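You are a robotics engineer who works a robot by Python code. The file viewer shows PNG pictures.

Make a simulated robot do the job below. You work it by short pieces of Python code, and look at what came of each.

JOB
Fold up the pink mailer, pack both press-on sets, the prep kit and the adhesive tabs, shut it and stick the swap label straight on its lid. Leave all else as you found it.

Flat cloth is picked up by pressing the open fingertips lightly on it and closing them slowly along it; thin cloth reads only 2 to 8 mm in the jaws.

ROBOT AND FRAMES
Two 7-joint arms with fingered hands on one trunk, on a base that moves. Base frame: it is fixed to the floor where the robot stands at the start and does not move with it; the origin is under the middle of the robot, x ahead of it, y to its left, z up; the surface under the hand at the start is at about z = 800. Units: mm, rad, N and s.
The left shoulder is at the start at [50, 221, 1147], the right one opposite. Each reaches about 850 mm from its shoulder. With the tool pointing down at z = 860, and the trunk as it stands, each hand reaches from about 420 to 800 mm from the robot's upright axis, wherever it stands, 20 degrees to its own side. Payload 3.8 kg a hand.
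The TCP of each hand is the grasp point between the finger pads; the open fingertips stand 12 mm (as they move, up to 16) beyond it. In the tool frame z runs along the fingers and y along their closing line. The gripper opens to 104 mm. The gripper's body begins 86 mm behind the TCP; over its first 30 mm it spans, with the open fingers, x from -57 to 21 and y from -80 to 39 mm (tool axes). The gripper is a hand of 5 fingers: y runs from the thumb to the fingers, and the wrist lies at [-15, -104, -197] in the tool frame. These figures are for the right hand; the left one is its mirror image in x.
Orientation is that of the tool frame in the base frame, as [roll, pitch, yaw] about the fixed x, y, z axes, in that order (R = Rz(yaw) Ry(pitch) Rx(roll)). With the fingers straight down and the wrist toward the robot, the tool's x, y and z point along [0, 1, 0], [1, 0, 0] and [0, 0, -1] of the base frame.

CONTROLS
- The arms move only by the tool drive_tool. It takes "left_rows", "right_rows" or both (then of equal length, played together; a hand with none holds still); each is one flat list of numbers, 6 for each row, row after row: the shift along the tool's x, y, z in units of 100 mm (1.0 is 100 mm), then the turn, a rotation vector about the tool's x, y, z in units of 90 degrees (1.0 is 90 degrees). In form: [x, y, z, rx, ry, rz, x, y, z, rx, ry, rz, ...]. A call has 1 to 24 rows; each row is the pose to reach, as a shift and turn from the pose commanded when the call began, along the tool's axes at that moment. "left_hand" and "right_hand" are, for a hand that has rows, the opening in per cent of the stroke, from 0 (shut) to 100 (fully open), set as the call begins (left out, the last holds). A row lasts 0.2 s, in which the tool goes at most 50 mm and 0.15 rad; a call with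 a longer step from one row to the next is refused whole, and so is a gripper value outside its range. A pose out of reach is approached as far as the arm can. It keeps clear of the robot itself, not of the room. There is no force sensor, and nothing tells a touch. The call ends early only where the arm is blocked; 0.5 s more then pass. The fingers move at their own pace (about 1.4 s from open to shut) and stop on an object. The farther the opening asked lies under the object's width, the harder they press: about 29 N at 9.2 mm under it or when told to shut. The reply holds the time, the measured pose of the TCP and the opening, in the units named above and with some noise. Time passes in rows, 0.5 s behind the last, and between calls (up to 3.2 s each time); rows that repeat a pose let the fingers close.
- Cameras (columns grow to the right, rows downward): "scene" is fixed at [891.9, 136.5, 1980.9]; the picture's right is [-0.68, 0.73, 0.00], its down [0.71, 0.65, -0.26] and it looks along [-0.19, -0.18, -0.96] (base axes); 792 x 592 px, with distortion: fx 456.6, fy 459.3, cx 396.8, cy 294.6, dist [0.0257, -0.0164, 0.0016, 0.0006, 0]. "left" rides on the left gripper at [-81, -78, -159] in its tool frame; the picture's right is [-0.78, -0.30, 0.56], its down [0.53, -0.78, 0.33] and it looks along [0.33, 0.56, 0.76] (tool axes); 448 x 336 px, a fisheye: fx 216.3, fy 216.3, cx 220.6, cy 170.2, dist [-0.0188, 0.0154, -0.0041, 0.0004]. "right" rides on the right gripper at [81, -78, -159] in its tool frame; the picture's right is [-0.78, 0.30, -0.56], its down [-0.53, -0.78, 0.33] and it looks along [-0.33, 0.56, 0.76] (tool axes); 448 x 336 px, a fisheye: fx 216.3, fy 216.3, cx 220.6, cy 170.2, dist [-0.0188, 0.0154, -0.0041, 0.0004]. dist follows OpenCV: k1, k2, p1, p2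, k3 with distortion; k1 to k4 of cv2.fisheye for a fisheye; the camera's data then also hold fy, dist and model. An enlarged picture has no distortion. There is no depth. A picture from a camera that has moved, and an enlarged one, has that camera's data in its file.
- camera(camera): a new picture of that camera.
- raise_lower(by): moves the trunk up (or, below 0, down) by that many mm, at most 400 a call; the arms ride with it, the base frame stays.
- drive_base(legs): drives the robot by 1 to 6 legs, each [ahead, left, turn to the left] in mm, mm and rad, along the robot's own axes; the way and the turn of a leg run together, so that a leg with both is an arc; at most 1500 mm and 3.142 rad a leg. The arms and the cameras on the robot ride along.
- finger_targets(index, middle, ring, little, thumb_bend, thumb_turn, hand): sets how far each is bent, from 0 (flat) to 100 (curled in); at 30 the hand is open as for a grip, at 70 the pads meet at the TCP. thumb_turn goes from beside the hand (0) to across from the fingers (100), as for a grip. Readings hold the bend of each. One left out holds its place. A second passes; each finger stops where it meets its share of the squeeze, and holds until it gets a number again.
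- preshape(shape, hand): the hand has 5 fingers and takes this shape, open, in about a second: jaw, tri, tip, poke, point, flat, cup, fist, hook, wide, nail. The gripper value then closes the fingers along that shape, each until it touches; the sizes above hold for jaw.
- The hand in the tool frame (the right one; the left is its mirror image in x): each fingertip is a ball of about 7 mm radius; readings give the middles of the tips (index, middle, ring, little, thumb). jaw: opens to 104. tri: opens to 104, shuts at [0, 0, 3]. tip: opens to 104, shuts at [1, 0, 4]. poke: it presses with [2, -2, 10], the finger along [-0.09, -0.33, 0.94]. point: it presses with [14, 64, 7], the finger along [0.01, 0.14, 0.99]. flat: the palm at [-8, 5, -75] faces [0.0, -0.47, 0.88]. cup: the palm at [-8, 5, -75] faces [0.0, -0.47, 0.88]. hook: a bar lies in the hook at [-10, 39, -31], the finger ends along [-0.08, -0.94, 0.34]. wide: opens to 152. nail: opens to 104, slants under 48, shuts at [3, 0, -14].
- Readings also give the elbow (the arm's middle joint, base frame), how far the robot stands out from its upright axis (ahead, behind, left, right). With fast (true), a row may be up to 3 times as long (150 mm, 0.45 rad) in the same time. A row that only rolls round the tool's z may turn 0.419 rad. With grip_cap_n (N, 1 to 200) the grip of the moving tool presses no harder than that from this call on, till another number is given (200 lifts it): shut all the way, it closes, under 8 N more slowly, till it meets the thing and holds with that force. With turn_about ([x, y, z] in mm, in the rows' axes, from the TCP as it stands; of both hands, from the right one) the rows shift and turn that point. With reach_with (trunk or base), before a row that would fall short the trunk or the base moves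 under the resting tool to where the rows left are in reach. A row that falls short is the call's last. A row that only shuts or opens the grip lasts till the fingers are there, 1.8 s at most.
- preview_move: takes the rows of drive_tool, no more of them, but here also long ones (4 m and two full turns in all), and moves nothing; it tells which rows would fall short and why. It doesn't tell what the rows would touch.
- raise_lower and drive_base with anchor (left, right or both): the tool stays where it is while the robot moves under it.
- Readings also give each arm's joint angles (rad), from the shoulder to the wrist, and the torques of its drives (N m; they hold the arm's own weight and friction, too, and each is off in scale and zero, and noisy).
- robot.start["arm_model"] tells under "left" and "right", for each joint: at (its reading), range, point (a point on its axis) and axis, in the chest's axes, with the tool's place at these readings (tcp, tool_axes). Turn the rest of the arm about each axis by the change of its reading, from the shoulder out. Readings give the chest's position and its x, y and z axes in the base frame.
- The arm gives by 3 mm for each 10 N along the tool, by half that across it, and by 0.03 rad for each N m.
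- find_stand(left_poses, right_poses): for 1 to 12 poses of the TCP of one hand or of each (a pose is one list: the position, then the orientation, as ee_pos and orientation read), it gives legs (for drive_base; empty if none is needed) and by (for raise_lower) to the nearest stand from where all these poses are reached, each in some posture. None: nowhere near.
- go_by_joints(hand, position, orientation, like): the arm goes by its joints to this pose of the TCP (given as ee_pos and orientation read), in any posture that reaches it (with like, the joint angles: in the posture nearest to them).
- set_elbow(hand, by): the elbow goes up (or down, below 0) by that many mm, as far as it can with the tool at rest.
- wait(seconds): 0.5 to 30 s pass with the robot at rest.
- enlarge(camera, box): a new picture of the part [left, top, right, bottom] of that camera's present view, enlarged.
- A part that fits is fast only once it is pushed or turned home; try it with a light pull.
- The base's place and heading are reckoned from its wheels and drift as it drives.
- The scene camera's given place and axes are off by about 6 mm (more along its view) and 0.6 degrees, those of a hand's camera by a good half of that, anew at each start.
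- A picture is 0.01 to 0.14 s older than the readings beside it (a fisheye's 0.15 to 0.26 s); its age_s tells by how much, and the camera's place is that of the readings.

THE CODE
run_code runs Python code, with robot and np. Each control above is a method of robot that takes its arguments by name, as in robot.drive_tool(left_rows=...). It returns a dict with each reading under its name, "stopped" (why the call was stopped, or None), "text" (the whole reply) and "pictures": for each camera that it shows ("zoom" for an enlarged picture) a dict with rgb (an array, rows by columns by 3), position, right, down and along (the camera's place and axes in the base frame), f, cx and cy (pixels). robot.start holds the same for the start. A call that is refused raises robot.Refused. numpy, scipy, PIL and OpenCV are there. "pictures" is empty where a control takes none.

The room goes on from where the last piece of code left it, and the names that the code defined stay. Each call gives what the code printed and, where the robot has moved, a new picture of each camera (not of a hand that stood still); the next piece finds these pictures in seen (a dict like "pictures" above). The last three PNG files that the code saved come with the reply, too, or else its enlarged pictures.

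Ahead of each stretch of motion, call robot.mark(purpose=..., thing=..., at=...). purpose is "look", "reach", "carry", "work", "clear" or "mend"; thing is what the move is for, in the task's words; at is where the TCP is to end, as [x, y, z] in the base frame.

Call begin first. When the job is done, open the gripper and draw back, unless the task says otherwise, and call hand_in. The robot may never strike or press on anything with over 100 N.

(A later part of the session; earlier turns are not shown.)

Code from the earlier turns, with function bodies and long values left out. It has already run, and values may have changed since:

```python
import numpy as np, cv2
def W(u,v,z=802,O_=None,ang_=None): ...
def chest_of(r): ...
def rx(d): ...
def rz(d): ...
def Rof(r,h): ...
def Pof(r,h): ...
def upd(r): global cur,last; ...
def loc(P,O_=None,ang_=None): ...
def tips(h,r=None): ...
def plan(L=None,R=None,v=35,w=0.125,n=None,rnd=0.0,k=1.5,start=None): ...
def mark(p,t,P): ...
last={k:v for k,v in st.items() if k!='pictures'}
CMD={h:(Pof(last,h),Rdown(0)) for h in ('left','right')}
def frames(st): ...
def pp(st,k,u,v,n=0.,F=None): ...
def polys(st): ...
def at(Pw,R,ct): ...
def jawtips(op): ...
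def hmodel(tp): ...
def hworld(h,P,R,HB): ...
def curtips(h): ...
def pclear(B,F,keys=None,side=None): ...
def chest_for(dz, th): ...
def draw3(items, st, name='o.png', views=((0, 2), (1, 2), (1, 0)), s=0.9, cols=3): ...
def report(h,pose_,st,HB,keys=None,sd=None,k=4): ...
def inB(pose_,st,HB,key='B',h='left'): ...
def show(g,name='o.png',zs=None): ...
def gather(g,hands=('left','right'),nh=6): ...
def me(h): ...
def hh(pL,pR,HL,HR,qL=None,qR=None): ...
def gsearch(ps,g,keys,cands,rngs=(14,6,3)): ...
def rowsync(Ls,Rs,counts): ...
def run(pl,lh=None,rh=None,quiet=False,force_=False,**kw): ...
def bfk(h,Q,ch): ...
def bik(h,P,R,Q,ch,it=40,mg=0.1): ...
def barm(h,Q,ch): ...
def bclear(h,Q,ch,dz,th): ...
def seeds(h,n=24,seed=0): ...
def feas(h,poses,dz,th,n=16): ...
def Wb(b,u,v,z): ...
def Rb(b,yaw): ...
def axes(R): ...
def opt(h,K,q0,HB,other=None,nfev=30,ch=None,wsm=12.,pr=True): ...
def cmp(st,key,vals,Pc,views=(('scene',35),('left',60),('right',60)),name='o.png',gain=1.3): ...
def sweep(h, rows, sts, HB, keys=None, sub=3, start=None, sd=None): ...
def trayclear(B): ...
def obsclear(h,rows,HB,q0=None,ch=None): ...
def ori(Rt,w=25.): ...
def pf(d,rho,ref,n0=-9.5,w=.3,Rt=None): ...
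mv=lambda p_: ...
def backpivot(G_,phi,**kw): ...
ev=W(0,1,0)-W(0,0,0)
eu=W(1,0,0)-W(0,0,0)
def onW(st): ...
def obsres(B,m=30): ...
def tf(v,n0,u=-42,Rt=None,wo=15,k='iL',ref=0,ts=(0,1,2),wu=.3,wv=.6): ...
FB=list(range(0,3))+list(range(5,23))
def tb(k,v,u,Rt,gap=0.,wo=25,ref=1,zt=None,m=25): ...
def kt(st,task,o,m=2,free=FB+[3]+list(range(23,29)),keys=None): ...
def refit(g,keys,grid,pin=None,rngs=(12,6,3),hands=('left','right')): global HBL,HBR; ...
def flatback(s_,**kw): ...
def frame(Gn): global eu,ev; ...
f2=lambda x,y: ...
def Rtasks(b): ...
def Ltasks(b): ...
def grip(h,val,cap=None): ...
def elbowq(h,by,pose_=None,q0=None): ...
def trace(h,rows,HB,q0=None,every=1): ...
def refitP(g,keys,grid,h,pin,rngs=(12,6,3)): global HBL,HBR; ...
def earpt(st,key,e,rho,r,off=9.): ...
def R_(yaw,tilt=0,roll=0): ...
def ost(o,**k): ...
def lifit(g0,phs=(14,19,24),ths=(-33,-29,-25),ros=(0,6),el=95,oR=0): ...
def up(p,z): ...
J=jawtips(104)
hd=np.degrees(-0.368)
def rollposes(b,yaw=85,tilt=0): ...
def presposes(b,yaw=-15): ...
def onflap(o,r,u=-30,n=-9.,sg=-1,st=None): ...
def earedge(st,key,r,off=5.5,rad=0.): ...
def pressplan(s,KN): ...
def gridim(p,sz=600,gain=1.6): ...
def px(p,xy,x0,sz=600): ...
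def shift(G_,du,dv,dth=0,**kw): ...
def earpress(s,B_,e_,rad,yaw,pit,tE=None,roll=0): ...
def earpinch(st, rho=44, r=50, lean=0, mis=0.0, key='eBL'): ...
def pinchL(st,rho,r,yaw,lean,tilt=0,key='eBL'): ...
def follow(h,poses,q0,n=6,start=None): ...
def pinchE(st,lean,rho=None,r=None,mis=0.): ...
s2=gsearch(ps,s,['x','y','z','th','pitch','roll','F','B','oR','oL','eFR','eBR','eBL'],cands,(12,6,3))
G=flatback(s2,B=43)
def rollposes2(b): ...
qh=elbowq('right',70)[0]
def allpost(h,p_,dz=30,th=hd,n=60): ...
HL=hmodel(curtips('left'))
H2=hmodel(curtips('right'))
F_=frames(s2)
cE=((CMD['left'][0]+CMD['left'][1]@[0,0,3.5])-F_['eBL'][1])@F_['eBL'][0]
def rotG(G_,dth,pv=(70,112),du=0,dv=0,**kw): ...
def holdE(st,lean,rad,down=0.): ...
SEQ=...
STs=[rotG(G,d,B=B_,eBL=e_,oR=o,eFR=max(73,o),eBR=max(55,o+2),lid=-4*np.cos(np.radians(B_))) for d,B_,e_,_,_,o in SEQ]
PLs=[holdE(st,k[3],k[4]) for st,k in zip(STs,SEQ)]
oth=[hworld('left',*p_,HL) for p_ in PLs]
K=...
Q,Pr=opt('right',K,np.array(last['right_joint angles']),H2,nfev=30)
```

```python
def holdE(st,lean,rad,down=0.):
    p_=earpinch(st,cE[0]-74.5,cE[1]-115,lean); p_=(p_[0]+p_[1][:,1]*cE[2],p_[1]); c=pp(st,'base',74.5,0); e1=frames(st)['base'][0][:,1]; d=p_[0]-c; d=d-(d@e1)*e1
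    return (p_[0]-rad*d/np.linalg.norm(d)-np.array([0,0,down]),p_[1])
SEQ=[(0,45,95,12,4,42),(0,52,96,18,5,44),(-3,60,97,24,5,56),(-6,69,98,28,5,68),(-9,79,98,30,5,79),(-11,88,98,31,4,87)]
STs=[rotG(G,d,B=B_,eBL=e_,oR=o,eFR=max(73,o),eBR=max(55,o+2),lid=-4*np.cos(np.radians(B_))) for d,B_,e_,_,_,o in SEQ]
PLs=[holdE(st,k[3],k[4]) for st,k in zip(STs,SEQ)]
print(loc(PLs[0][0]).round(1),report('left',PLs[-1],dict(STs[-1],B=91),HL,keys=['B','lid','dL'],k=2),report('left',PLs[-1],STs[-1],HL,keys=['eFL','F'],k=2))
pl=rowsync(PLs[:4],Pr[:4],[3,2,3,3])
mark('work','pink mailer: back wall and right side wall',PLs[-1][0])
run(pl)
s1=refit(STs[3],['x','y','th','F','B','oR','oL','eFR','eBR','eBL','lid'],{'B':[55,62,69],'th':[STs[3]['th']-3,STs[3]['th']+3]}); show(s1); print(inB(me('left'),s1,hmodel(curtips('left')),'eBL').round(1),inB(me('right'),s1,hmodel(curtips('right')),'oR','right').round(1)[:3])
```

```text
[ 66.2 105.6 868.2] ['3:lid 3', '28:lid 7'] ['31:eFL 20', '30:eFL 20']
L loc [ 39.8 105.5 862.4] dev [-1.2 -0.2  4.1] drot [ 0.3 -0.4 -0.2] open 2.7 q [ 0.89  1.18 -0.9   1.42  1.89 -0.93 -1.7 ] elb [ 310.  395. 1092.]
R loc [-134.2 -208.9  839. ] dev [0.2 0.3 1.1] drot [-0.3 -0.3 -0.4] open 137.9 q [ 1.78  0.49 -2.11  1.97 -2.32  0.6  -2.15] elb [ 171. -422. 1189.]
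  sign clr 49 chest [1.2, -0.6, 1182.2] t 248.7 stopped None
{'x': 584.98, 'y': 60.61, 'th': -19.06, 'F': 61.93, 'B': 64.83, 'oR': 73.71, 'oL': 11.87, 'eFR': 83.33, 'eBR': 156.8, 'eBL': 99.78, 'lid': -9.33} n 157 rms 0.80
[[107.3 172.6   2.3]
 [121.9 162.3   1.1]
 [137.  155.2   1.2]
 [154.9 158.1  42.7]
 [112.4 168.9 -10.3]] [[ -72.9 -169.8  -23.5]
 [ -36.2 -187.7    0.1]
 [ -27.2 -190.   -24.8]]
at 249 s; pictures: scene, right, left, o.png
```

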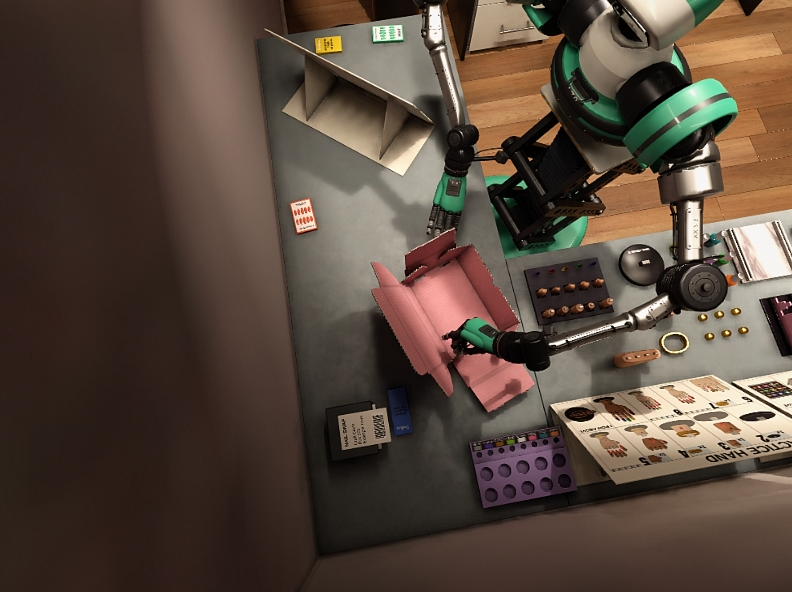

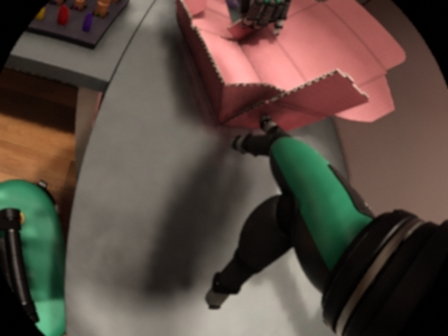

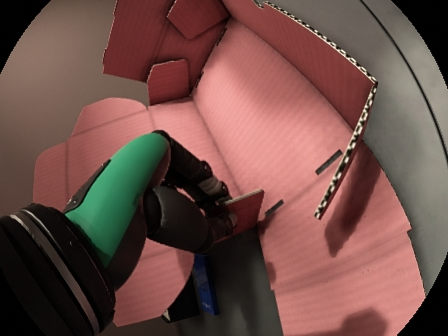

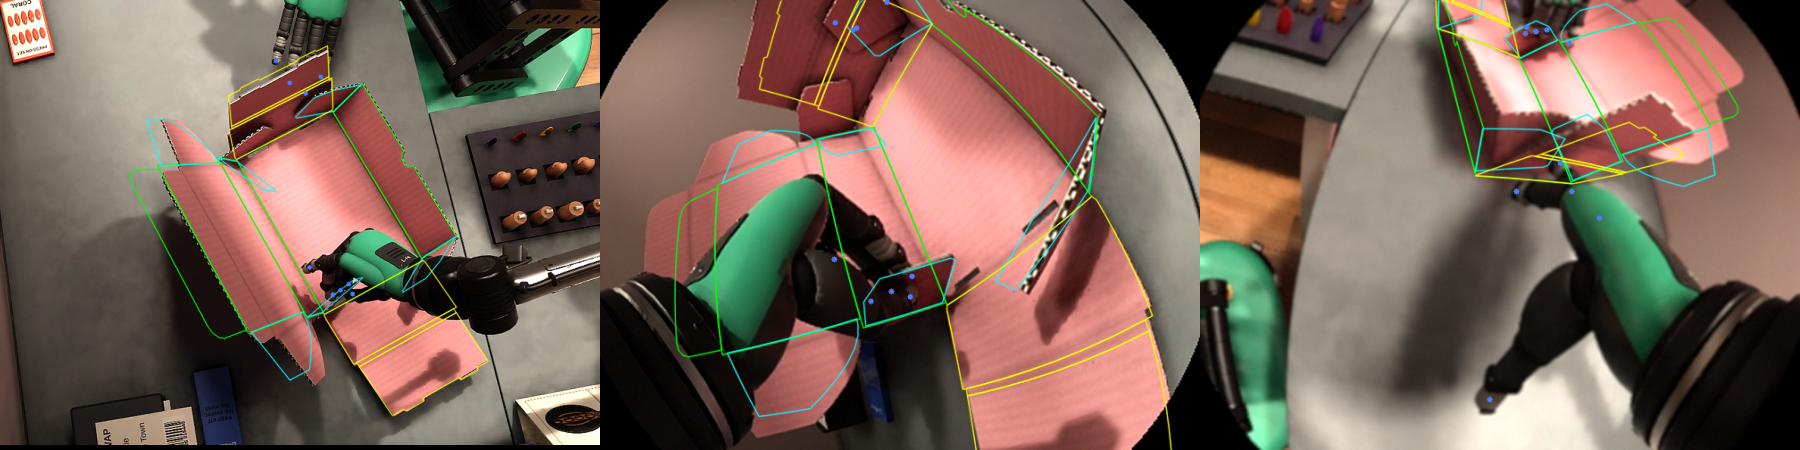

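```python
def rolled(G_,ro,**kw):
    # tipped about its left crease, right side up (ro>0)
    c=Wb(G_,0,118.5,803); a=np.radians(G_['th']); e1=np.array([-np.sin(a),np.cos(a),0]); r=np.radians(ro); p_=c-118.5*np.cos(r)*e1
    return dict(G_,x=p_[0],y=p_[1],z=803+118.5*np.sin(r),roll=-ro,**kw)
g0=dict(s1,eBR=70,lid=-2,eFR=75,oR=62); ps=gather(rolled(g0,7))
cands=[rolled(dict(g0,th=th_,B=B_),ro,oR=o,pitch=0) for ro in (5,9) for th_ in (-21,-18) for B_ in (62,68) for o in (55,65)]
s2=gsearch(ps,g0,['x','y','z','th','pitch','roll','F','B','oR','oL','eFR','eBR','eBL','eFL'],cands,(12,6,3)); show(s2)
print(inB(me('left'),s2,hmodel(curtips('left')),'eBL').round(1), loc(polys(s2)['base']).round(), inB(me('right'),s2,hmodel(curtips('right')),'oR','right').round(1)[:3])
```

```text
{'x': 588.86, 'y': 60.04, 'z': 813.28, 'th': -17.79, 'pitch': -0.53, 'roll': -5.02, 'F': 62.07, 'B': 66.49, 'oR': 72.05, 'oL': 15.88, 'eFR': 82.22, 'eBR': 68.4, 'eBL': 103.91, 'eFL': 61.94} n 190 rms 0.60
[[106.7 173.3   3.8]
 [121.1 162.7   4.5]
 [136.  155.4   6.5]
 [150.  160.4  49.3]
 [112.8 168.9  -8.1]] [[ -74.  125.  802.]
 [  75.  119.  804.]
 [  66. -117.  824.]
 [ -83. -111.  823.]] [[ -79.9 -148.8  -30.4]
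 [ -42.6 -167.9   -8.8]
 [ -34.2 -168.7  -34. ]]
at 249 s; pictures: o.png
```

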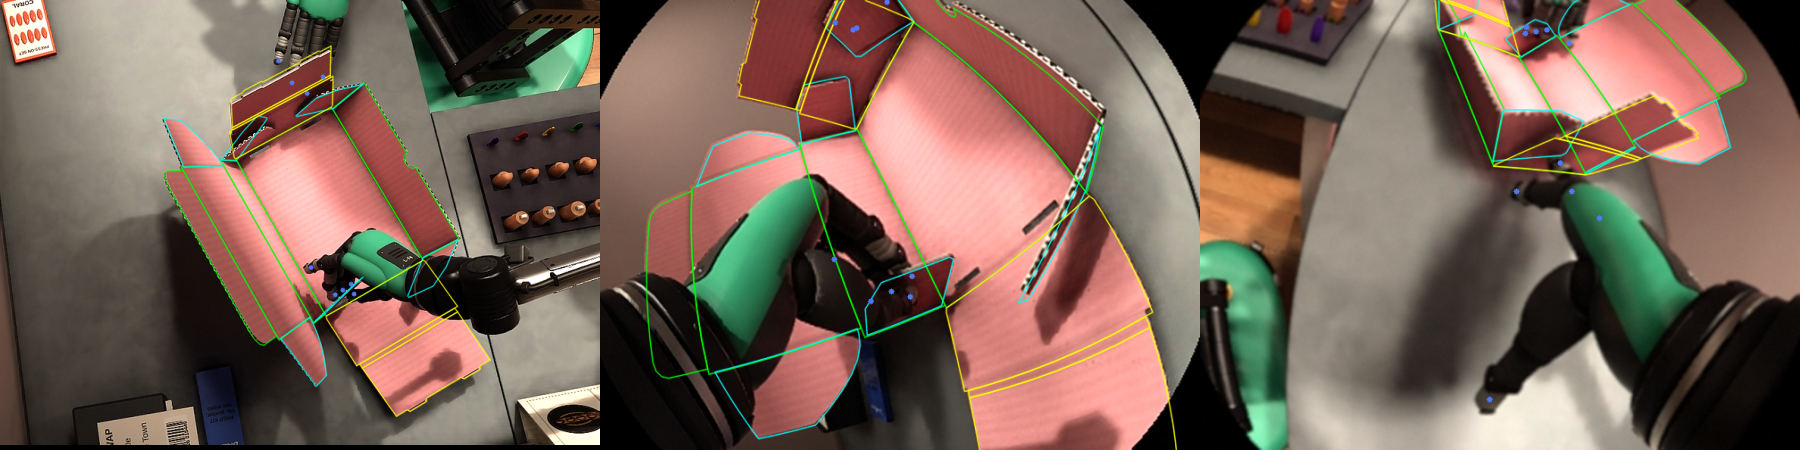

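```python
G=dict(s2); c=pp(s2,'base',0,118.5); a=np.radians(s2['th']); G.update(x=c[0]+118.5*np.sin(a),y=c[1]-118.5*np.cos(a),z=803.); G.pop('roll'); G.pop('pitch'); frame(G)
F_=frames(s2); cE=((Pof(last,'left')+Rof(last,'left')@[0,0,3.5])-F_['eBL'][1])@F_['eBL'][0]; print('pinch in ear',cE.round(1)); cE[2]=3.0
H2=hmodel(curtips('right')); M1=curtips('right')[1]; HL=hmodel(curtips('left'))
SEQ=[(-2,73,102,29,3,76,2.5),(-4.5,81,101,31,3,82,0),(-7,90,100,32,3,89,0)]
STs=[rotG(G,d,B=B_,eBL=e_,oR=o,eFR=max(73,o),eBR=o,lid=-4*np.cos(np.radians(B_))) for d,B_,e_,_,_,o,_ in SEQ]
PLs=[holdE(st,k[3],k[4],down=dn) for st,k,dn in zip(STs,SEQ,(0,1,3))]
Rr=CMD['right'][1]
Pr=[at(pp(rolled(st,k[6]),'oR',-42.6,-(118.5+r_),-9),Rr,M1) for st,k,r_ in zip(STs,SEQ,(48,47,46))]
print(loc(tips('right')[1]).round(),[loc(hworld('right',*p_,H2)[1,:3]).round().tolist() for p_ in Pr],[report('right',p_,st,H2,k=2) for p_,st in zip(Pr,STs)]); trace('right',Pr,H2)
print(loc(CMD['left'][0]).round(),[loc(p_[0]).round().tolist() for p_ in PLs],report('left',PLs[-1],STs[-1],HL,keys=['B','lid','dL'],k=2),report('left',PLs[-1],STs[-1],HL,keys=['eFL','F'],k=1))
pl=rowsync(PLs,Pr,[2,2,3])
run(pl)
def fitR(g0,ros=(0,4),ths=(-3,0,3),keys=('x','y','z','th','roll','F','B','oR','oL','eFR','eBR','eBL'),extra=({},)):
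    ps=gather(g0); cands=[rolled(dict(rotG(g0,d),**x),ro) for ro in ros for d in ths for x in extra]
    return gsearch(ps,g0,list(keys),cands,(12,6,3))
s1=fitR(STs[-1],ths=(0,3,6),extra=({},{'B':84})); show(s1)
print(inB(me('left'),s1,hmodel(curtips('left')),'eBL').round(1)[[0,4]], inB(me('right'),s1,hmodel(curtips('right')),'oR','right').round(1)[:3])
```

```text
pinch in ear [111.5 168.9   3. ]
[ -43. -137.  869.] [[-51.0, -133.0, 859.0], [-62.0, -124.0, 848.0], [-71.0, -113.0, 849.0]] [['1:oR -5', '16:oR 0'], ['1:oR -0', '16:oR 6'], ['1:oR 0', '16:oR 7']]
['53(12)', '54(12)', '60(12)'] [ 1.68  0.44 -2.08  1.99 -2.45  0.67 -2.05] [ 180. -414. 1165.]
[ 41. 104. 858.] [[35.0, 102.0, 854.0], [28.0, 105.0, 848.0], [22.0, 108.0, 838.0]] ['3:B 6', '28:lid 11'] ['31:eFL 20']
L loc [ 22.2 107.9 842.6] dev [ 0.5 -0.4  4.4] drot [ 0.3 -0.4  0.1] open 1.7 q [ 0.73  1.25 -0.86  1.49  2.04 -0.78 -1.86] elb [ 291.  414. 1097.]
R loc [-150.  -192.2  819.2] dev [-0.7  1.1  0.6] drot [-0.3 -0.3 -0.4] open 137.9 q [ 1.68  0.44 -2.07  1.99 -2.46  0.69 -2.05] elb [ 183. -416. 1165.]
  sign clr 59 chest [1.4, -0.5, 1182.2] t 250.6 stopped None
{'x': 583.57, 'y': 76.27, 'z': 803.16, 'th': -24.56, 'roll': -1.08, 'F': 59.0, 'B': 84.39, 'oR': 76.19, 'oL': 13.07, 'eFR': 97.44, 'eBR': 84.93, 'eBL': 101.22} n 144 rms 0.68
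[[104.1 178.    9.3]
 [109.7 173.6  -3.3]] [[ -80.8 -146.2  -30. ]
 [ -59.  -148.4  -19.8]
 [ -36.2 -166.6  -29.7]]
at 251 s; pictures: scene, right, left, o.png
```

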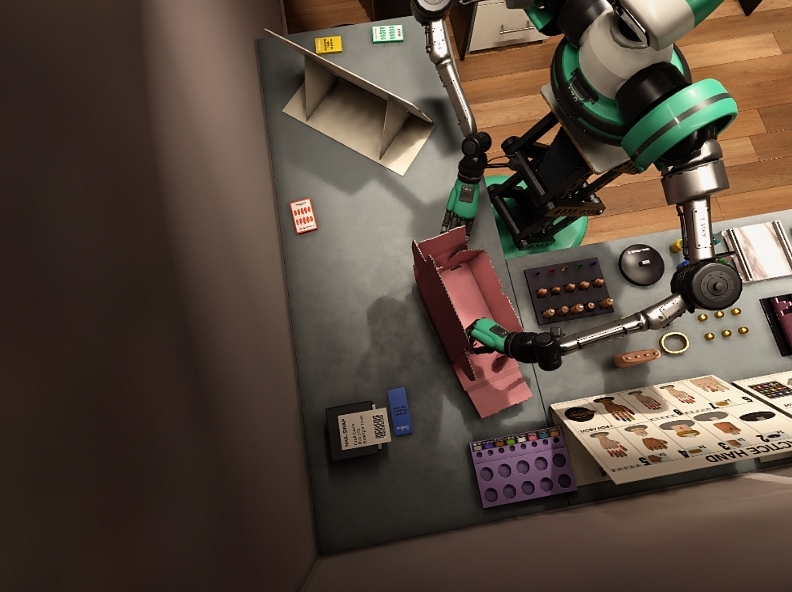

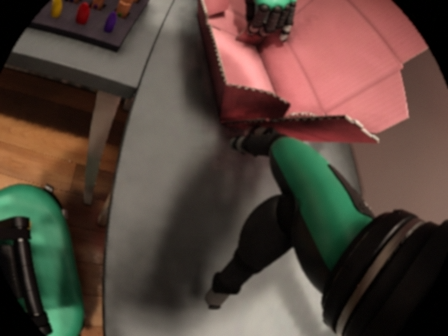

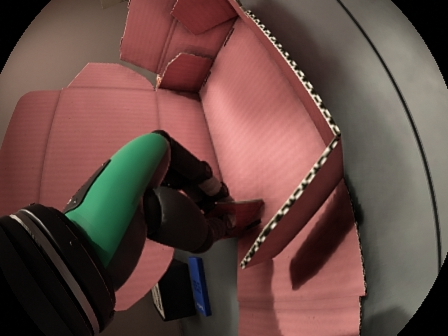

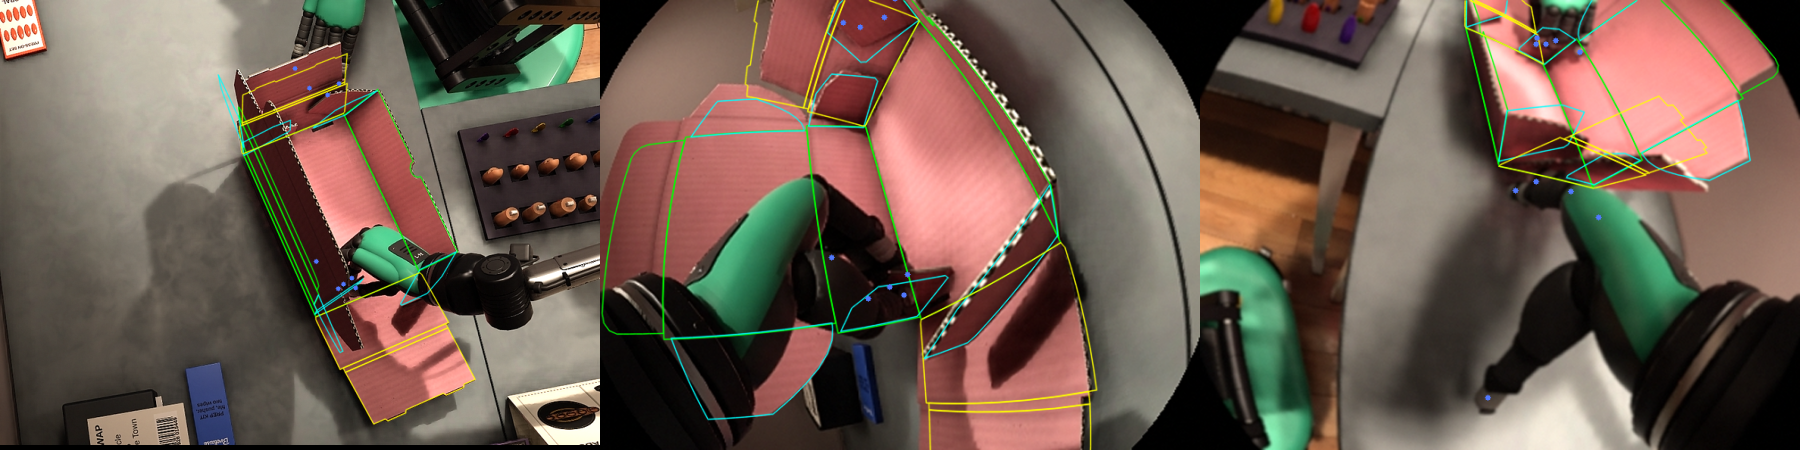

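```python
print(curtips('right'))
g0=dict(s1,B=90,lid=0,oR=60,eFR=76,eBR=82,F=62,eBL=103); g0.pop('roll'); g0['z']=803
s1=fitR(g0,ros=(0,2),ths=(-2,0,2),extra=({},{'oR':54},{'oR':66}),keys=('x','y','z','th','roll','F','B','oR','oL','eFR','eBR','eBL','eFL','lid')); show(s1)
print(inB(me('left'),s1,hmodel(curtips('left')),'eBL').round(1)[[0,4]], inB(me('right'),s1,hmodel(curtips('right')),'oR','right').round(1)[:3],report('right',me('right'),s1,hmodel(curtips('right'))))
```

```text
[[  8.4  75.3  -5.3]
 [ -4.8  95.2  -9. ]
 [-31.6  96.5 -24.2]
 [-54.6  78.3 -37.9]
 [-19.5 -74.5  -9.9]]
{'x': 583.48, 'y': 78.76, 'z': 801.83, 'th': -25.45, 'roll': 0.13, 'F': 59.47, 'B': 90.12, 'oR': 62.34, 'oL': 16.16, 'eFR': 77.09, 'eBR': 86.41, 'eBL': 98.18, 'eFL': 60.09, 'lid': 1.2} n 178 rms 0.69
[[109.3 174.7  14.3]
 [114.4 170.6   1.4]] [[ -77.3 -158.1  -23. ]
 [ -55.6 -157.3  -12.3]
 [ -32.6 -177.3  -16.8]] ['1:oR 3', '16:oR 4', '15:oR 5', '8:oR 5']
at 251 s; pictures: o.png
```

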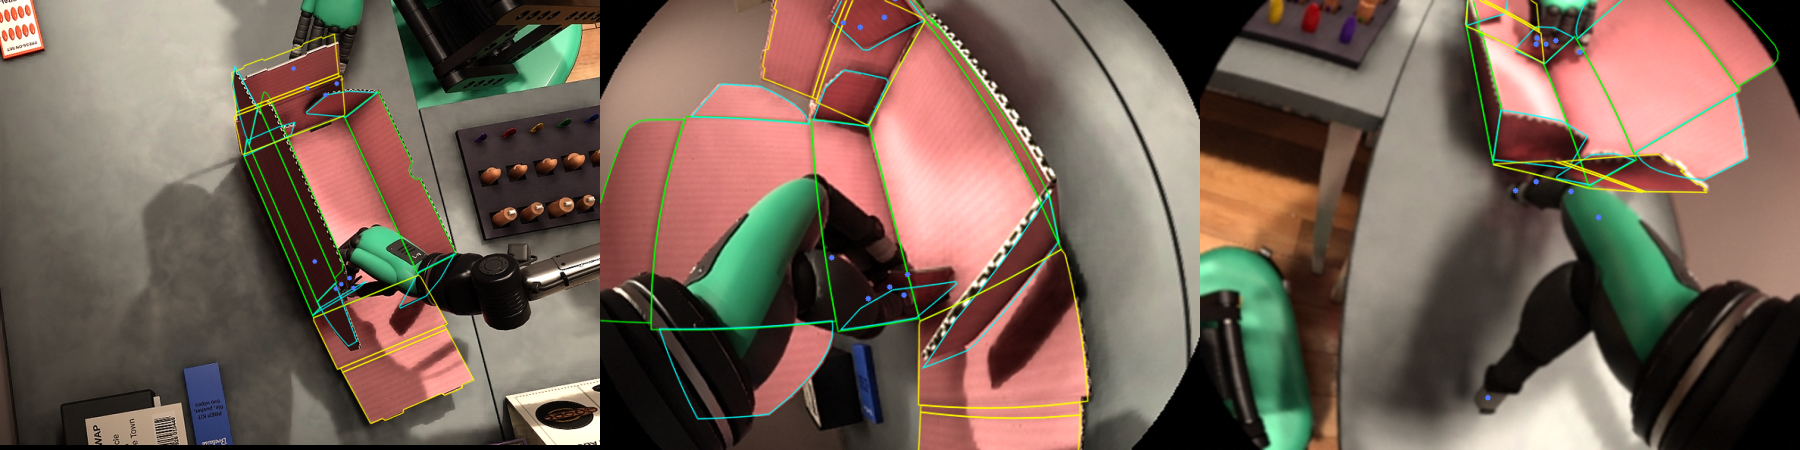

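```python
s=dict(s1,z=803.,eBL=107,oR=64); s.pop('roll'); frame(s); HL=hmodel(curtips('left')); oL_=hworld('left',*me('left'),HL)
FT3=np.array([[12,96.5,-24.5],[-11.4,105.5,-19.5],[-33,97,-24],[-54,78,-38],[0,-59,2.]]); H3=hmodel(FT3); H2=hmodel(np.vstack([curtips('right')[:1],FT3[1:4],curtips('right')[4:]]))
def rst(o,r,F_=60,**k): return dict(s,oR=o,rR=r,F=F_,eFR=max(74,o+2+0.15*r if o>80 else o+8),eBR=max(86,o),**k)
def thumbat(u,v,z,w=(.6,.15,.6)): 
    return lambda P,R,B,F: list(np.array(w)*(loc(B[4,:3])-[u,v,z]))
def plus(f,g): return lambda P,R,B,F: list(f(P,R,B,F))+list(g(P,R,B,F))
K=[kt(rst(50,0),tb('iR',-243,12,R_(42),gap=3),oL_,m=3),
   kt(rst(70,6),tb('iR',-246,18,R_(42)),oL_),
   kt(rst(90,16),tb('iR',-248,22,R_(38)),oL_),
   kt(rst(94,42),tb('iR',-250,25,R_(30,-2)),oL_,m=5),
   kt(rst(94,68),plus(tb('iR',-250,27,R_(22,-5),wo=10),thumbat(-126,-100,859)),oL_,m=3)]
Q,Pr=opt('right',K,np.array(last['right_joint angles']),H3,nfev=40); print(Q.round(2)); trace('right',Pr,H3)
draw3([(K[i]['st'],[hworld('right',*Pr[i],H3),oL_]) for i in (0,2,4)],s,s=1.0)
```

```text
cost 362
[-79.0, -290.0, 880.0] y [0.67, 0.74, 0.01] z [0.1, -0.07, -0.99] tip1 [-1.0, -218.0, 902.0] th [-118.0, -334.0, 877.0] ['10:iR -9', '9:iR -6', '0:iR -5'] zmin 870 m 0.35
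[-64.0, -240.0, 891.0] y [0.71, 0.7, 0.09] z [0.08, 0.05, -1.0] tip1 [17.0, -176.0, 920.0] th [-105.0, -282.0, 883.0] ['0:iR -1', '10:iR 0', '9:iR 2'] zmin 876 m 0.45
[-62.0, -179.0, 900.0] y [0.72, 0.68, 0.16] z [0.04, 0.19, -0.98] tip1 [21.0, -119.0, 935.0] th [-104.0, -219.0, 888.0] ['0:iR -1', '10:iR 6', '1:iR 7'] zmin 881 m 0.41
[-66.0, -133.0, 889.0] y [0.76, 0.63, 0.18] z [-0.02, 0.3, -0.95] tip1 [22.0, -81.0, 924.0] th [-111.0, -170.0, 876.0] ['0:iR -0', '1:iR 0', '16:iR 9'] zmin 869 m 0.35
[-75.0, -104.0, 876.0] y [0.82, 0.55, 0.15] z [-0.12, 0.43, -0.9] tip1 [21.0, -63.0, 905.0] th [-124.0, -136.0, 865.0] ['1:iR -1', '2:iR -1', '16:iR 6'] zmin 858 m 0.31
[[ 1.87  0.6  -2.08  2.17 -2.39  0.87 -1.98]
 [ 1.77  0.54 -1.96  2.06 -2.41  0.84 -1.93]
 [ 1.66  0.43 -1.85  1.95 -2.45  0.8  -1.86]
 [ 1.55  0.34 -1.8   1.83 -2.51  0.75 -1.77]
 [ 1.43  0.3  -1.74  1.76 -2.55  0.68 -1.64]]
['75(73)', '74(13)', '66(12)', '53(9)', '37(9)'] [ 1.47  0.3  -1.79  1.76 -2.56  0.66 -1.58] [ 200. -375. 1113.]
at 251 s; pictures: o.png
```

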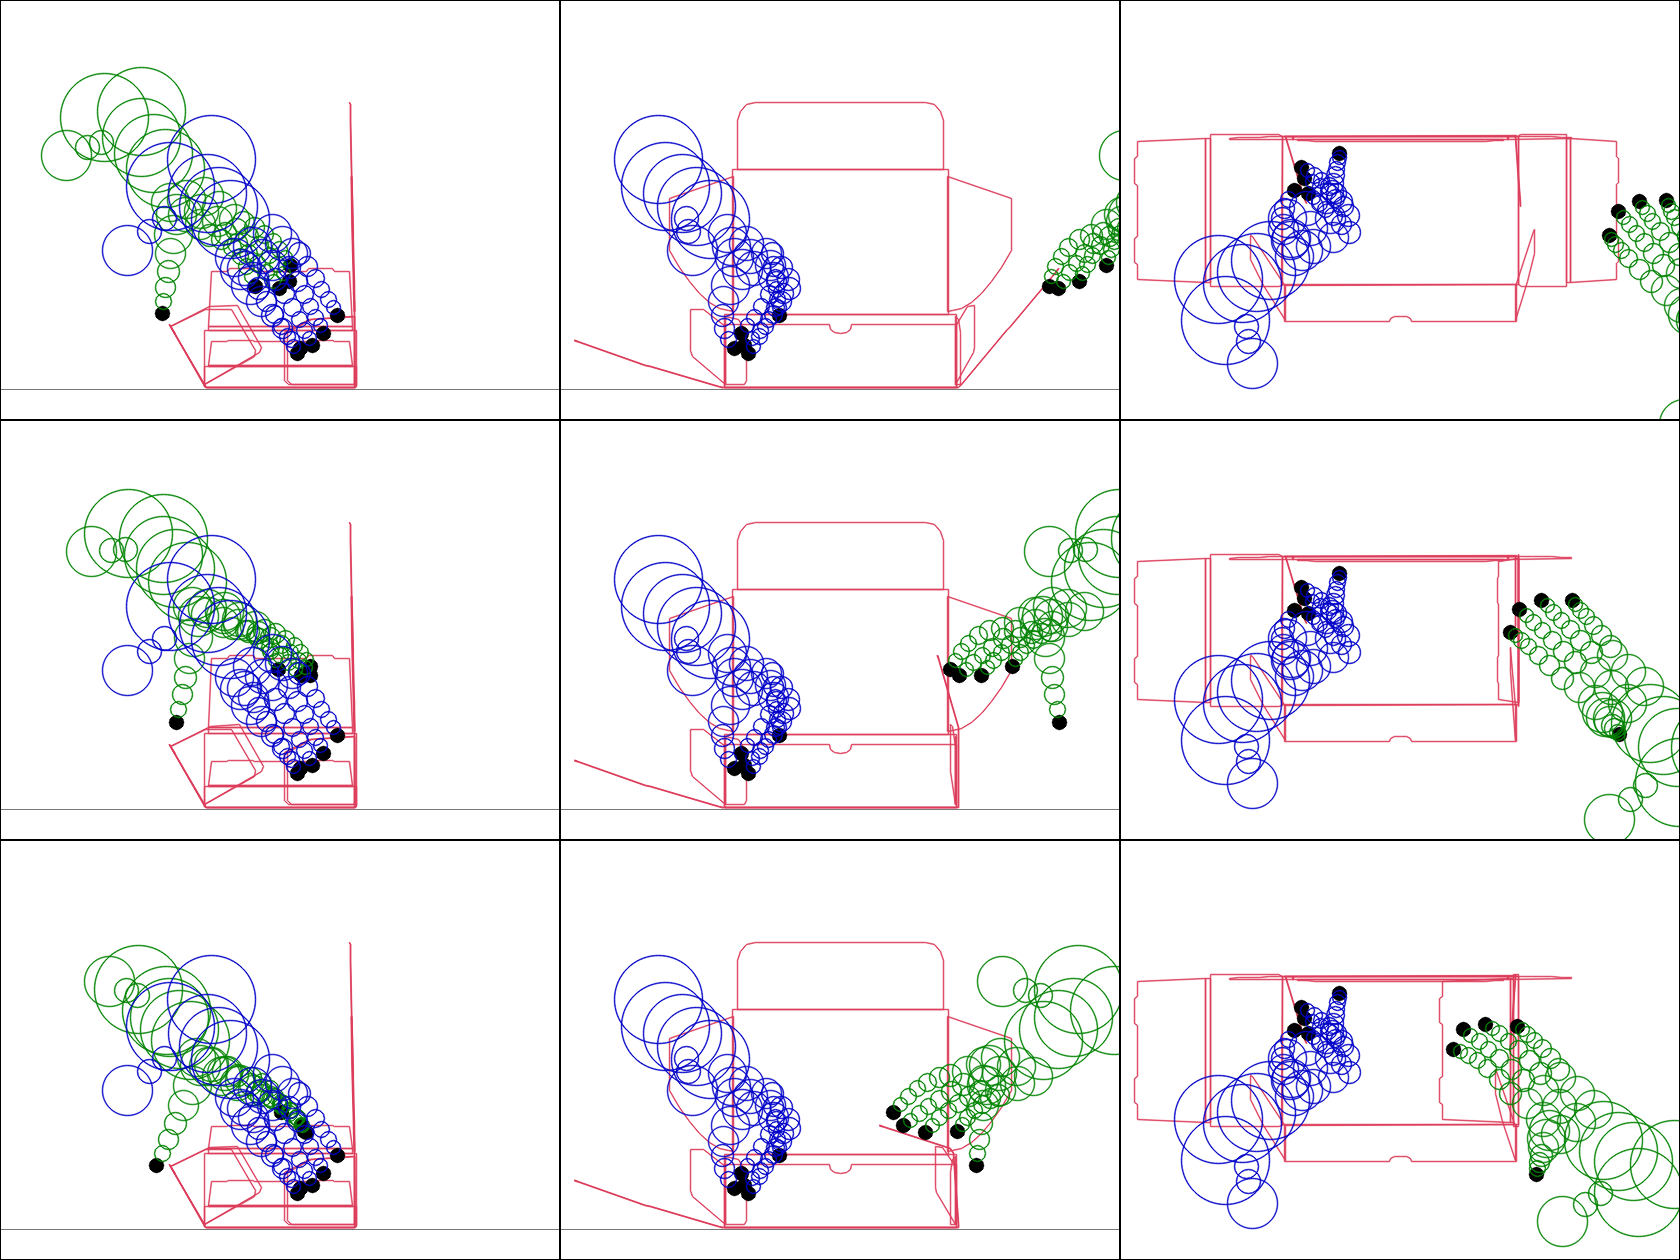

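```python
MF=FT3[1]
def oninner(o,r,u,rin=50,n=-9.): return pp(rst(o,r),'iR',u,-(198.5+rin),n)
def touch(P_,R,st,HB,keys=('iR',),gap=0.,idx=None,nrm=None):
    # slide the pose along the panel's normal until the fingers just touch it
    F_=frames(st); nv=F_[keys[0]][0][:,2] if nrm is None else nrm; p_=at(P_,R,MF); idx=idx or FB
    for it in range(30):
        c=pclear(hworld('right',*p_,HB)[idx],F_,list(keys),{k:-1 for k in keys}).min()
        if abs(c-gap)<0.1: break
        p_=(p_[0]+nv*(c-gap)*0.8,R)
    return p_
for yaw,tilt,roll in [(12,-6,0),(12,-3,0),(20,-6,0),(12,-6,8),(20,-6,8),(5,-6,0)]:
    st=rst(94,68); p_=up(touch(oninner(94,68,38),R_(yaw,tilt,roll),st,H3),-6); Bw=hworld('right',*p_,H3)
    print(yaw,tilt,roll,loc(Bw[[1,4],:3]).round().tolist(),report('right',p_,st,H3,keys=['F','eFR','lid','dR','oR'],k=2),hh(CMD['left'],p_,HL,H3)[0],[(float(x[0]),float(x[1]),x[2],x[3].round(2).tolist()) for x in follow('right',[p_],last['right_joint angles'])])
```

```text
12 -6 0 [[38.0, -66.0, 902.0], [-122.0, -88.0, 863.0]] ['34:F 2', '4:F 3'] d 83 L11 R10 [(0.0, 0.22, 66, [1.53, -0.18, -1.79, 1.44, -2.46, 1.38, -1.46])]
12 -3 0 [[38.0, -66.0, 902.0], [-124.0, -88.0, 871.0]] ['4:F 5', '34:F 10'] d 83 L11 R10 [(0.0, 0.22, 68, [1.56, -0.18, -1.78, 1.42, -2.38, 1.37, -1.49])]
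20 -6 0 [[38.0, -65.0, 901.0], [-118.0, -110.0, 863.0]] ['4:F -2', '34:F -0'] d 84 L11 R0 [(0.0, 0.32, 60, [1.56, -0.08, -1.81, 1.55, -2.47, 1.27, -1.54])]
12 -6 8 [[38.0, -65.0, 900.0], [-123.0, -84.0, 863.0]] ['34:F 2', '4:F 3'] d 83 L11 R0 [(0.0, 0.31, 57, [1.49, -0.09, -1.76, 1.52, -2.54, 1.29, -1.4])]
20 -6 8 [[38.0, -65.0, 900.0], [-119.0, -107.0, 863.0]] ['4:F -1', '34:F -0'] d 85 L11 R0 [(0.0, 0.34, 59, [1.52, 0.01, -1.79, 1.61, -2.52, 1.17, -1.49])]
5 -6 0 [[38.0, -66.0, 902.0], [-124.0, -69.0, 864.0]] ['34:F 3', '4:F 4'] d 82 L11 R9 [(0.1, 0.13, 80, [1.5, -0.27, -1.77, 1.32, -2.46, 1.46, -1.41])]
at 251 s; pictures: none, as the robot has not moved
```

```python
FT3[4]=[-6,-67,-2]; H3=hmodel(FT3)
def touchI(o,r,u,rin,R,gap=0.,ref=0,HB=None,Ft=None):
    HB=H3 if HB is None else HB; Ft=FT3 if Ft is None else Ft; st=rst(o,r); P_=oninner(o,r,u,rin)+R@(MF-Ft[ref]); return touch(P_,R,st,HB,gap=gap),st
KS=[touchI(49,0,8,46,R_(32),gap=4),touchI(68,5,14,50,R_(28)),touchI(90,15,19,53,R_(22)),touchI(95,40,22,56,R_(15,-4)),touchI(95,64,25,58,R_(10,-8.5))]
for p_,st in KS: print(loc(hworld('right',*p_,H3)[[0,1,4],:3]).round().tolist(),report('right',p_,st,H3,k=3),report('right',p_,st,H3,keys=['F','eFR','lid','dR','oR'],k=2),inB(p_,st,H3,'iR','right')[0].round())
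Rr=CMD['right'][1]; print(axes(Rr),loc(tips('right')[1]).round())
m1=at(W(-52,-188,834),R_(48),MF); m2=at(W(-20,-236,868),R_(38),MF)
plA=plan(R=[m1,m2,KS[0][0]],v=26,rnd=0.6)
print(sweep('right',plA['right'],rst(49,0),H2,sd={'oR':-1,'iR':-1})); q=trace('right',plA['right'],H2); trace('right',[k[0] for k in KS],H3,q)
```

```text
[[8.0, -221.0, 881.0], [28.0, -236.0, 876.0], [-121.0, -323.0, 859.0]] ['8:iR 4', '9:iR 7', '7:iR 8'] ['0:oR 49', '10:oR 55'] [   8. -244.  -26.]
[[14.0, -173.0, 922.0], [33.0, -190.0, 917.0], [-122.0, -266.0, 899.0]] ['9:iR -0', '10:iR 1', '0:iR 2'] ['1:dR 40', '16:dR 44'] [  14. -249.  -11.]
[[19.0, -113.0, 936.0], [36.0, -131.0, 931.0], [-126.0, -191.0, 914.0]] ['0:iR 0', '10:iR 4', '9:iR 8'] ['2:dR 28', '1:dR 28'] [  19. -251.   -9.]
[[22.0, -76.0, 928.0], [37.0, -96.0, 924.0], [-129.0, -135.0, 894.0]] ['0:iR 0', '10:iR 7', '1:iR 11'] ['1:lid 27', '4:F 30'] [  22. -255.   -9.]
[[25.0, -58.0, 911.0], [39.0, -79.0, 907.0], [-128.0, -103.0, 864.0]] ['0:iR 0', '1:iR 4', '34:F 6'] ['34:F 6', '4:F 8'] [  25. -257.   -9.]
('y', [0.52, 0.85, 0.02], 'z', [0.02, 0.01, -1.0]) [ -56. -148.  830.]
['15:oR -13', '14:iR -2', '13:iR 15', '7:iR 21', '7:iR 20', '7:iR 15', '7:iR 14']
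['63(12)', '73(12)', '82(12)', '87(13)', '82(13)', '72(13)', '68(13)'] [ 1.7   0.59 -1.97  2.08 -2.44  0.98 -1.78] [ 151. -443. 1171.]
['68(13)', '83(12)', '79(9)', '73(5)', '71(5)'] [ 1.61 -0.19 -1.88  1.48 -2.42  1.37 -1.34] [ 250. -245. 1151.]
at 251 s; pictures: none, as the robot has not moved
```

```python
plA=plan(R=[m1,m2,KS[0][0]],L=[up(CMD['left'],-3.5)],v=26,rnd=0.6)
mark('reach','pink mailer: right inner wall',KS[0][0][0])
run(plA,grip_cap_n=24)
upd(robot.finger_targets(index=0,thumb_bend=18,hand='right')); print(curtips('right'))
s1=refit(rst(52,0),['x','y','th','F','B','oR','rR','oL','eFR','eBR','eBL'],{'oR':[46,52,58]}); show(s1)
print(inB(me('left'),s1,hmodel(curtips('left')),'eBL').round(1)[[0,4]],report('right',me('right'),s1,hmodel(curtips('right'))))
```

```text
L loc [ 21.1  94.7 842.2] dev [ 0.9 -0.4  7.5] drot [ 0.1 -0.4 -0.2] open 0.5 q [ 0.73  1.24 -0.85  1.48  2.04 -0.79 -1.87] elb [ 293.  413. 1097.]
R loc [ -66.9 -283.2  857.5] dev [ 0.6 -1.1  0.9] drot [-0.  -0.3 -0.1] open 137.9 q [ 1.7   0.59 -1.98  2.09 -2.44  0.98 -1.77] elb [ 149. -442. 1170.]
  sign clr 67 chest [0.7, -0.8, 1182.0] t 252.7 stopped None
[[ 10.9  88.2 -14.7]
 [-10.3 106.5 -19.5]
 [-31.6  96.5 -24.2]
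 [-54.6  78.3 -37.9]
 [-18.  -66.1  -4.5]]
{'x': 584.71, 'y': 76.87, 'th': -24.85, 'F': 59.46, 'B': 94.35, 'oR': 45.74, 'rR': 7.96, 'oL': 16.67, 'eFR': 74.32, 'eBR': 87.29, 'eBL': 103.56} n 216 rms 0.97
[[113.  172.3   8.6]
 [117.1 167.6  -3.9]] ['7:iR 10', '8:iR 11', '9:iR 16', '6:iR 16']
at 254 s; pictures: scene, right, o.png
```

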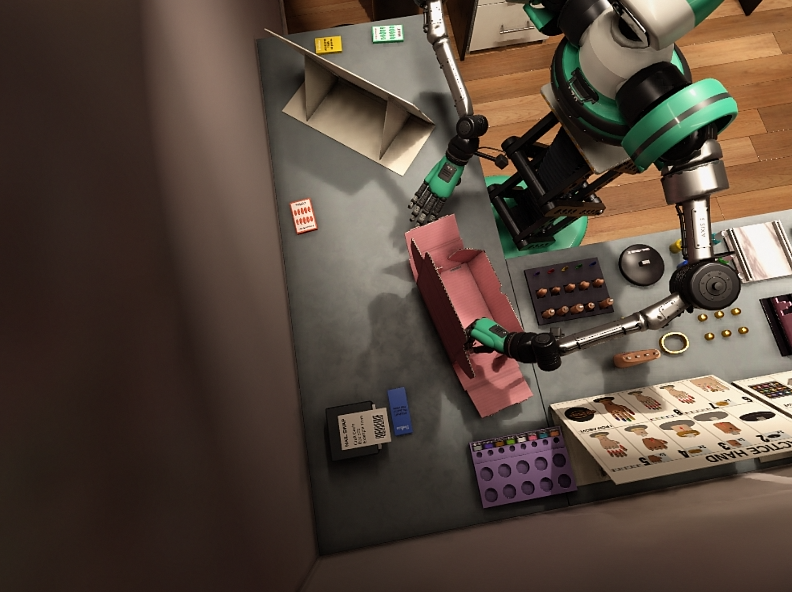

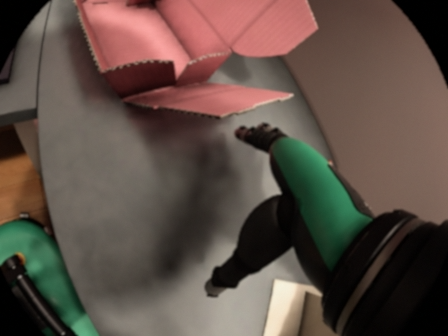

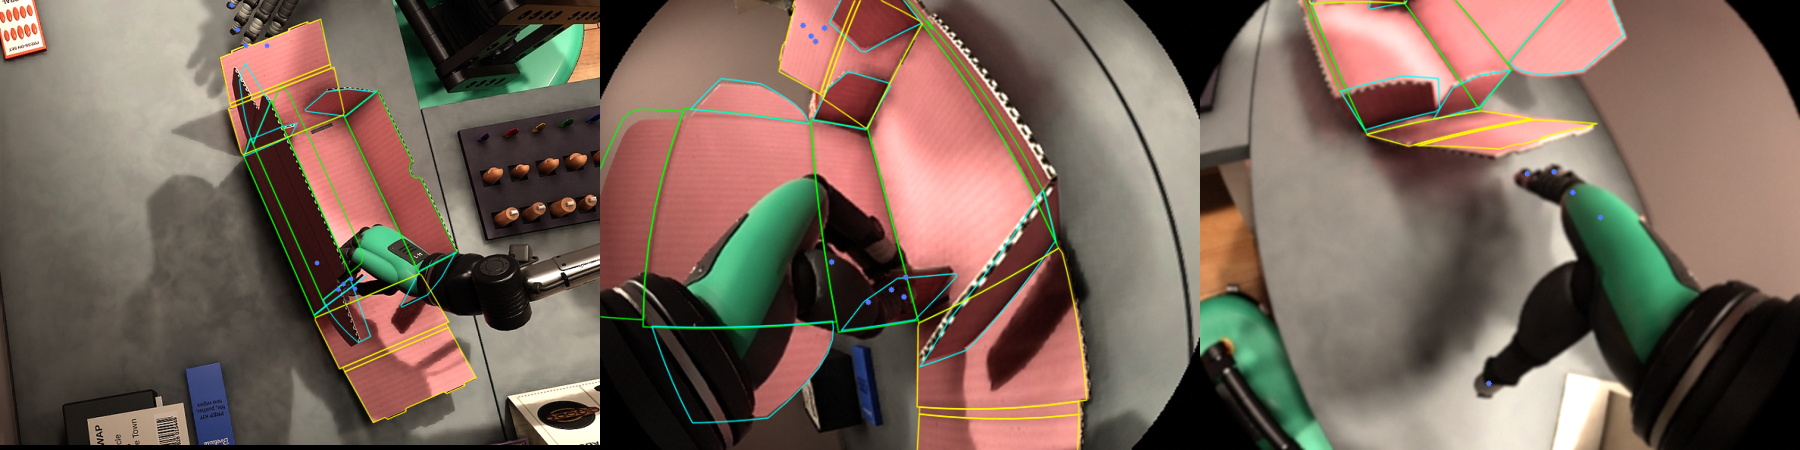

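```python
print({k:v for k,v in last.items() if 'right' in k and ('bend' in k or 'finger' in k)})
s=dict(s,x=(s['x']+s1['x'])/2,y=(s['y']+s1['y'])/2,th=(s['th']+s1['th'])/2,B=91); frame(s)
FT3=curtips('right').copy(); FT3[0]=[11.5,93,-20]; H3=hmodel(FT3); MF=FT3[1]
for yaw,roll in ((10,0),(3,0),(3,8),(-3,8),(-3,0),(3,15)):
    p_,st=touchI(95,64,27,58,R_(yaw,-8.5,roll)); p_=up(p_,-5)
    print(yaw,roll,loc(hworld('right',*p_,H3)[[0,1,4],:3]).round().tolist(),report('right',p_,st,H3,keys=['F','eFR','lid','dR','oR'],k=2),hh(CMD['left'],p_,HL,H3)[0],[(float(x[0]),float(x[1]),x[2],x[3].round(2).tolist()) for x in follow('right',[KS[2][0],p_],last['right_joint angles'])][-1])
```

```text
{'right_bend': [7.0, 0.0, 0.0, 0.0, 29.0, 100.0], 'right_fingertips': [[10.9, 88.2, -14.7], [-10.3, 106.5, -19.5], [-31.6, 96.5, -24.2], [-54.6, 78.3, -37.9], [-18.0, -66.1, -4.5]]}
10 0 [[27.0, -58.0, 906.0], [44.0, -77.0, 907.0], [-121.0, -113.0, 867.0]] ['4:F 1', '34:F 4'] d 97 L11 R10 (0.0, 0.22, 69, [1.61, -0.18, -1.88, 1.47, -2.43, 1.36, -1.36])
3 0 [[27.0, -58.0, 906.0], [42.0, -79.0, 907.0], [-126.0, -95.0, 867.0]] ['4:F 6', '34:F 7'] d 96 L11 R9 (0.0, 0.13, 80, [1.59, -0.27, -1.87, 1.36, -2.4, 1.44, -1.3])
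3 8 [[27.0, -58.0, 906.0], [42.0, -78.0, 904.0], [-126.0, -93.0, 863.0]] ['34:F 4', '4:F 6'] d 97 L11 R0 (0.0, 0.22, 67, [1.56, -0.18, -1.85, 1.46, -2.49, 1.36, -1.2])
-3 8 [[27.0, -58.0, 906.0], [40.0, -80.0, 904.0], [-129.0, -76.0, 863.0]] ['34:F 6', '4:F 9'] d 97 L11 R10 (0.0, 0.14, 77, [1.55, -0.26, -1.85, 1.37, -2.46, 1.43, -1.15])
-3 0 [[27.0, -58.0, 906.0], [39.0, -80.0, 907.0], [-129.0, -79.0, 867.0]] ['34:F 9', '4:F 9'] d 86 L80 R49 (0.0, 0.05, 95, [1.57, -0.36, -1.86, 1.25, -2.37, 1.5, -1.25])
3 15 [[27.0, -58.0, 906.0], [42.0, -78.0, 902.0], [-126.0, -90.0, 860.0]] ['34:F 2', '4:F 7'] d 97 L11 R0 (0.0, 0.28, 59, [1.53, -0.11, -1.84, 1.54, -2.58, 1.29, -1.12])
at 254 s; pictures: none, as the robot has not moved
```

```python
KS=[touchI(52,3,8,47,R_(31),gap=0),touchI(68,7,14,50,R_(26,0,2)),touchI(89,16,19,53,R_(18,-2,4)),touchI(94,40,23,56,R_(9,-5,7)),touchI(95,64,27,58,R_(2,-9,9))]
KS[4]=(up(KS[4][0],-4),KS[4][1])
for p_,st in KS: print(loc(hworld('right',*p_,H3)[[0,1,4],:3]).round().tolist(),report('right',p_,st,H3,k=2),report('right',p_,st,H3,keys=['F','eFR','lid','dR','oR'],k=2))
pl=plan(R=[k[0] for k in KS],v=17,w=0.08,rnd=0.5); print(len(pl['right']),sweep('right',pl['right'],rst(90,0),H3,keys=['F','eFR','lid','dR'])); trace('right',pl['right'],H3,every=2)
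pl=plan(R=[k[0] for k in KS[:4]],v=17,w=0.08,rnd=0.5)
mark('work','pink mailer: roll the right wall over',KS[4][0][0])
run(pl)
s1=fitR(rst(90,40),ros=(0,3),ths=(-2,1),extra=({},{'oR':82,'rR':50},{'oR':100,'rR':28}),keys=('x','y','z','th','roll','F','B','oR','rR','eFR')); show(s1)
print(inB(me('right'),s1,hmodel(curtips('right')),'iR','right').round(1)[:3],curtips('right')[:2])
```

```text
[[8.0, -210.0, 894.0], [31.0, -222.0, 893.0], [-113.0, -317.0, 878.0]] ['8:iR -0', '9:iR 1'] ['0:oR 47', '10:oR 55']
[[14.0, -171.0, 923.0], [36.0, -185.0, 922.0], [-116.0, -267.0, 906.0]] ['9:iR -0', '10:iR 0'] ['1:dR 32', '16:dR 38']
[[19.0, -114.0, 936.0], [39.0, -130.0, 935.0], [-123.0, -190.0, 913.0]] ['0:iR -0', '10:iR 4'] ['1:dR 23', '2:dR 26']
[[23.0, -78.0, 929.0], [40.0, -98.0, 927.0], [-128.0, -130.0, 896.0]] ['0:iR -0', '10:iR 8'] ['1:lid 22', '4:F 28']
[[27.0, -58.0, 907.0], [42.0, -78.0, 905.0], [-126.0, -90.0, 862.0]] ['0:iR -4', '1:iR 2'] ['34:F 4', '4:F 7']
16 ['1:dR 84', '1:dR 71', '1:dR 58', '1:dR 46', '1:dR 35', '1:dR 28', '1:dR 25', '1:dR 24', '1:dR 24', '1:dR 23', '1:dR 22', '1:lid 22', '1:lid 22', '4:F 11', '4:F 6', '34:F 4']
['70(13)', '74(12)', '81(12)', '78(9)', '74(9)', '79(9)', '68(5)', '68(5)'] [ 1.56 -0.19 -1.86  1.46 -2.5   1.36 -1.17] [ 248. -244. 1137.]
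L loc [ 21.   94.  841.4] dev [ 1.3 -1.6  6.7] drot [ 0.1 -0.4 -0.1] open 0.1 q [ 0.73  1.24 -0.85  1.48  2.04 -0.79 -1.87] elb [ 291.  415. 1096.]
R loc [-65.3 -99.9 901.2] dev [-0.   1.6  1.6] drot [ 0.  -0.5 -0. ] open 159.5 q [ 1.64 -0.03 -1.8   1.64 -2.4   1.32 -1.32] elb [ 244. -289. 1159.]
  sign clr 65 chest [0.9, -0.6, 1182.0] t 257.4 stopped None
{'x': 583.49, 'y': 78.4, 'z': 801.43, 'th': -25.53, 'roll': 0.61, 'F': 59.04, 'B': 92.33, 'oR': 85.04, 'rR': 41.2, 'eFR': 26.96} n 210 rms 0.50
[[  31.8 -282.2    2. ]
 [  40.9 -254.4   -6.6]
 [  34.6 -242.6  -25.7]] [[ 15.4 102.6 -34. ]
 [-11.  106.1 -19.1]]
at 258 s; pictures: scene, right, o.png
```

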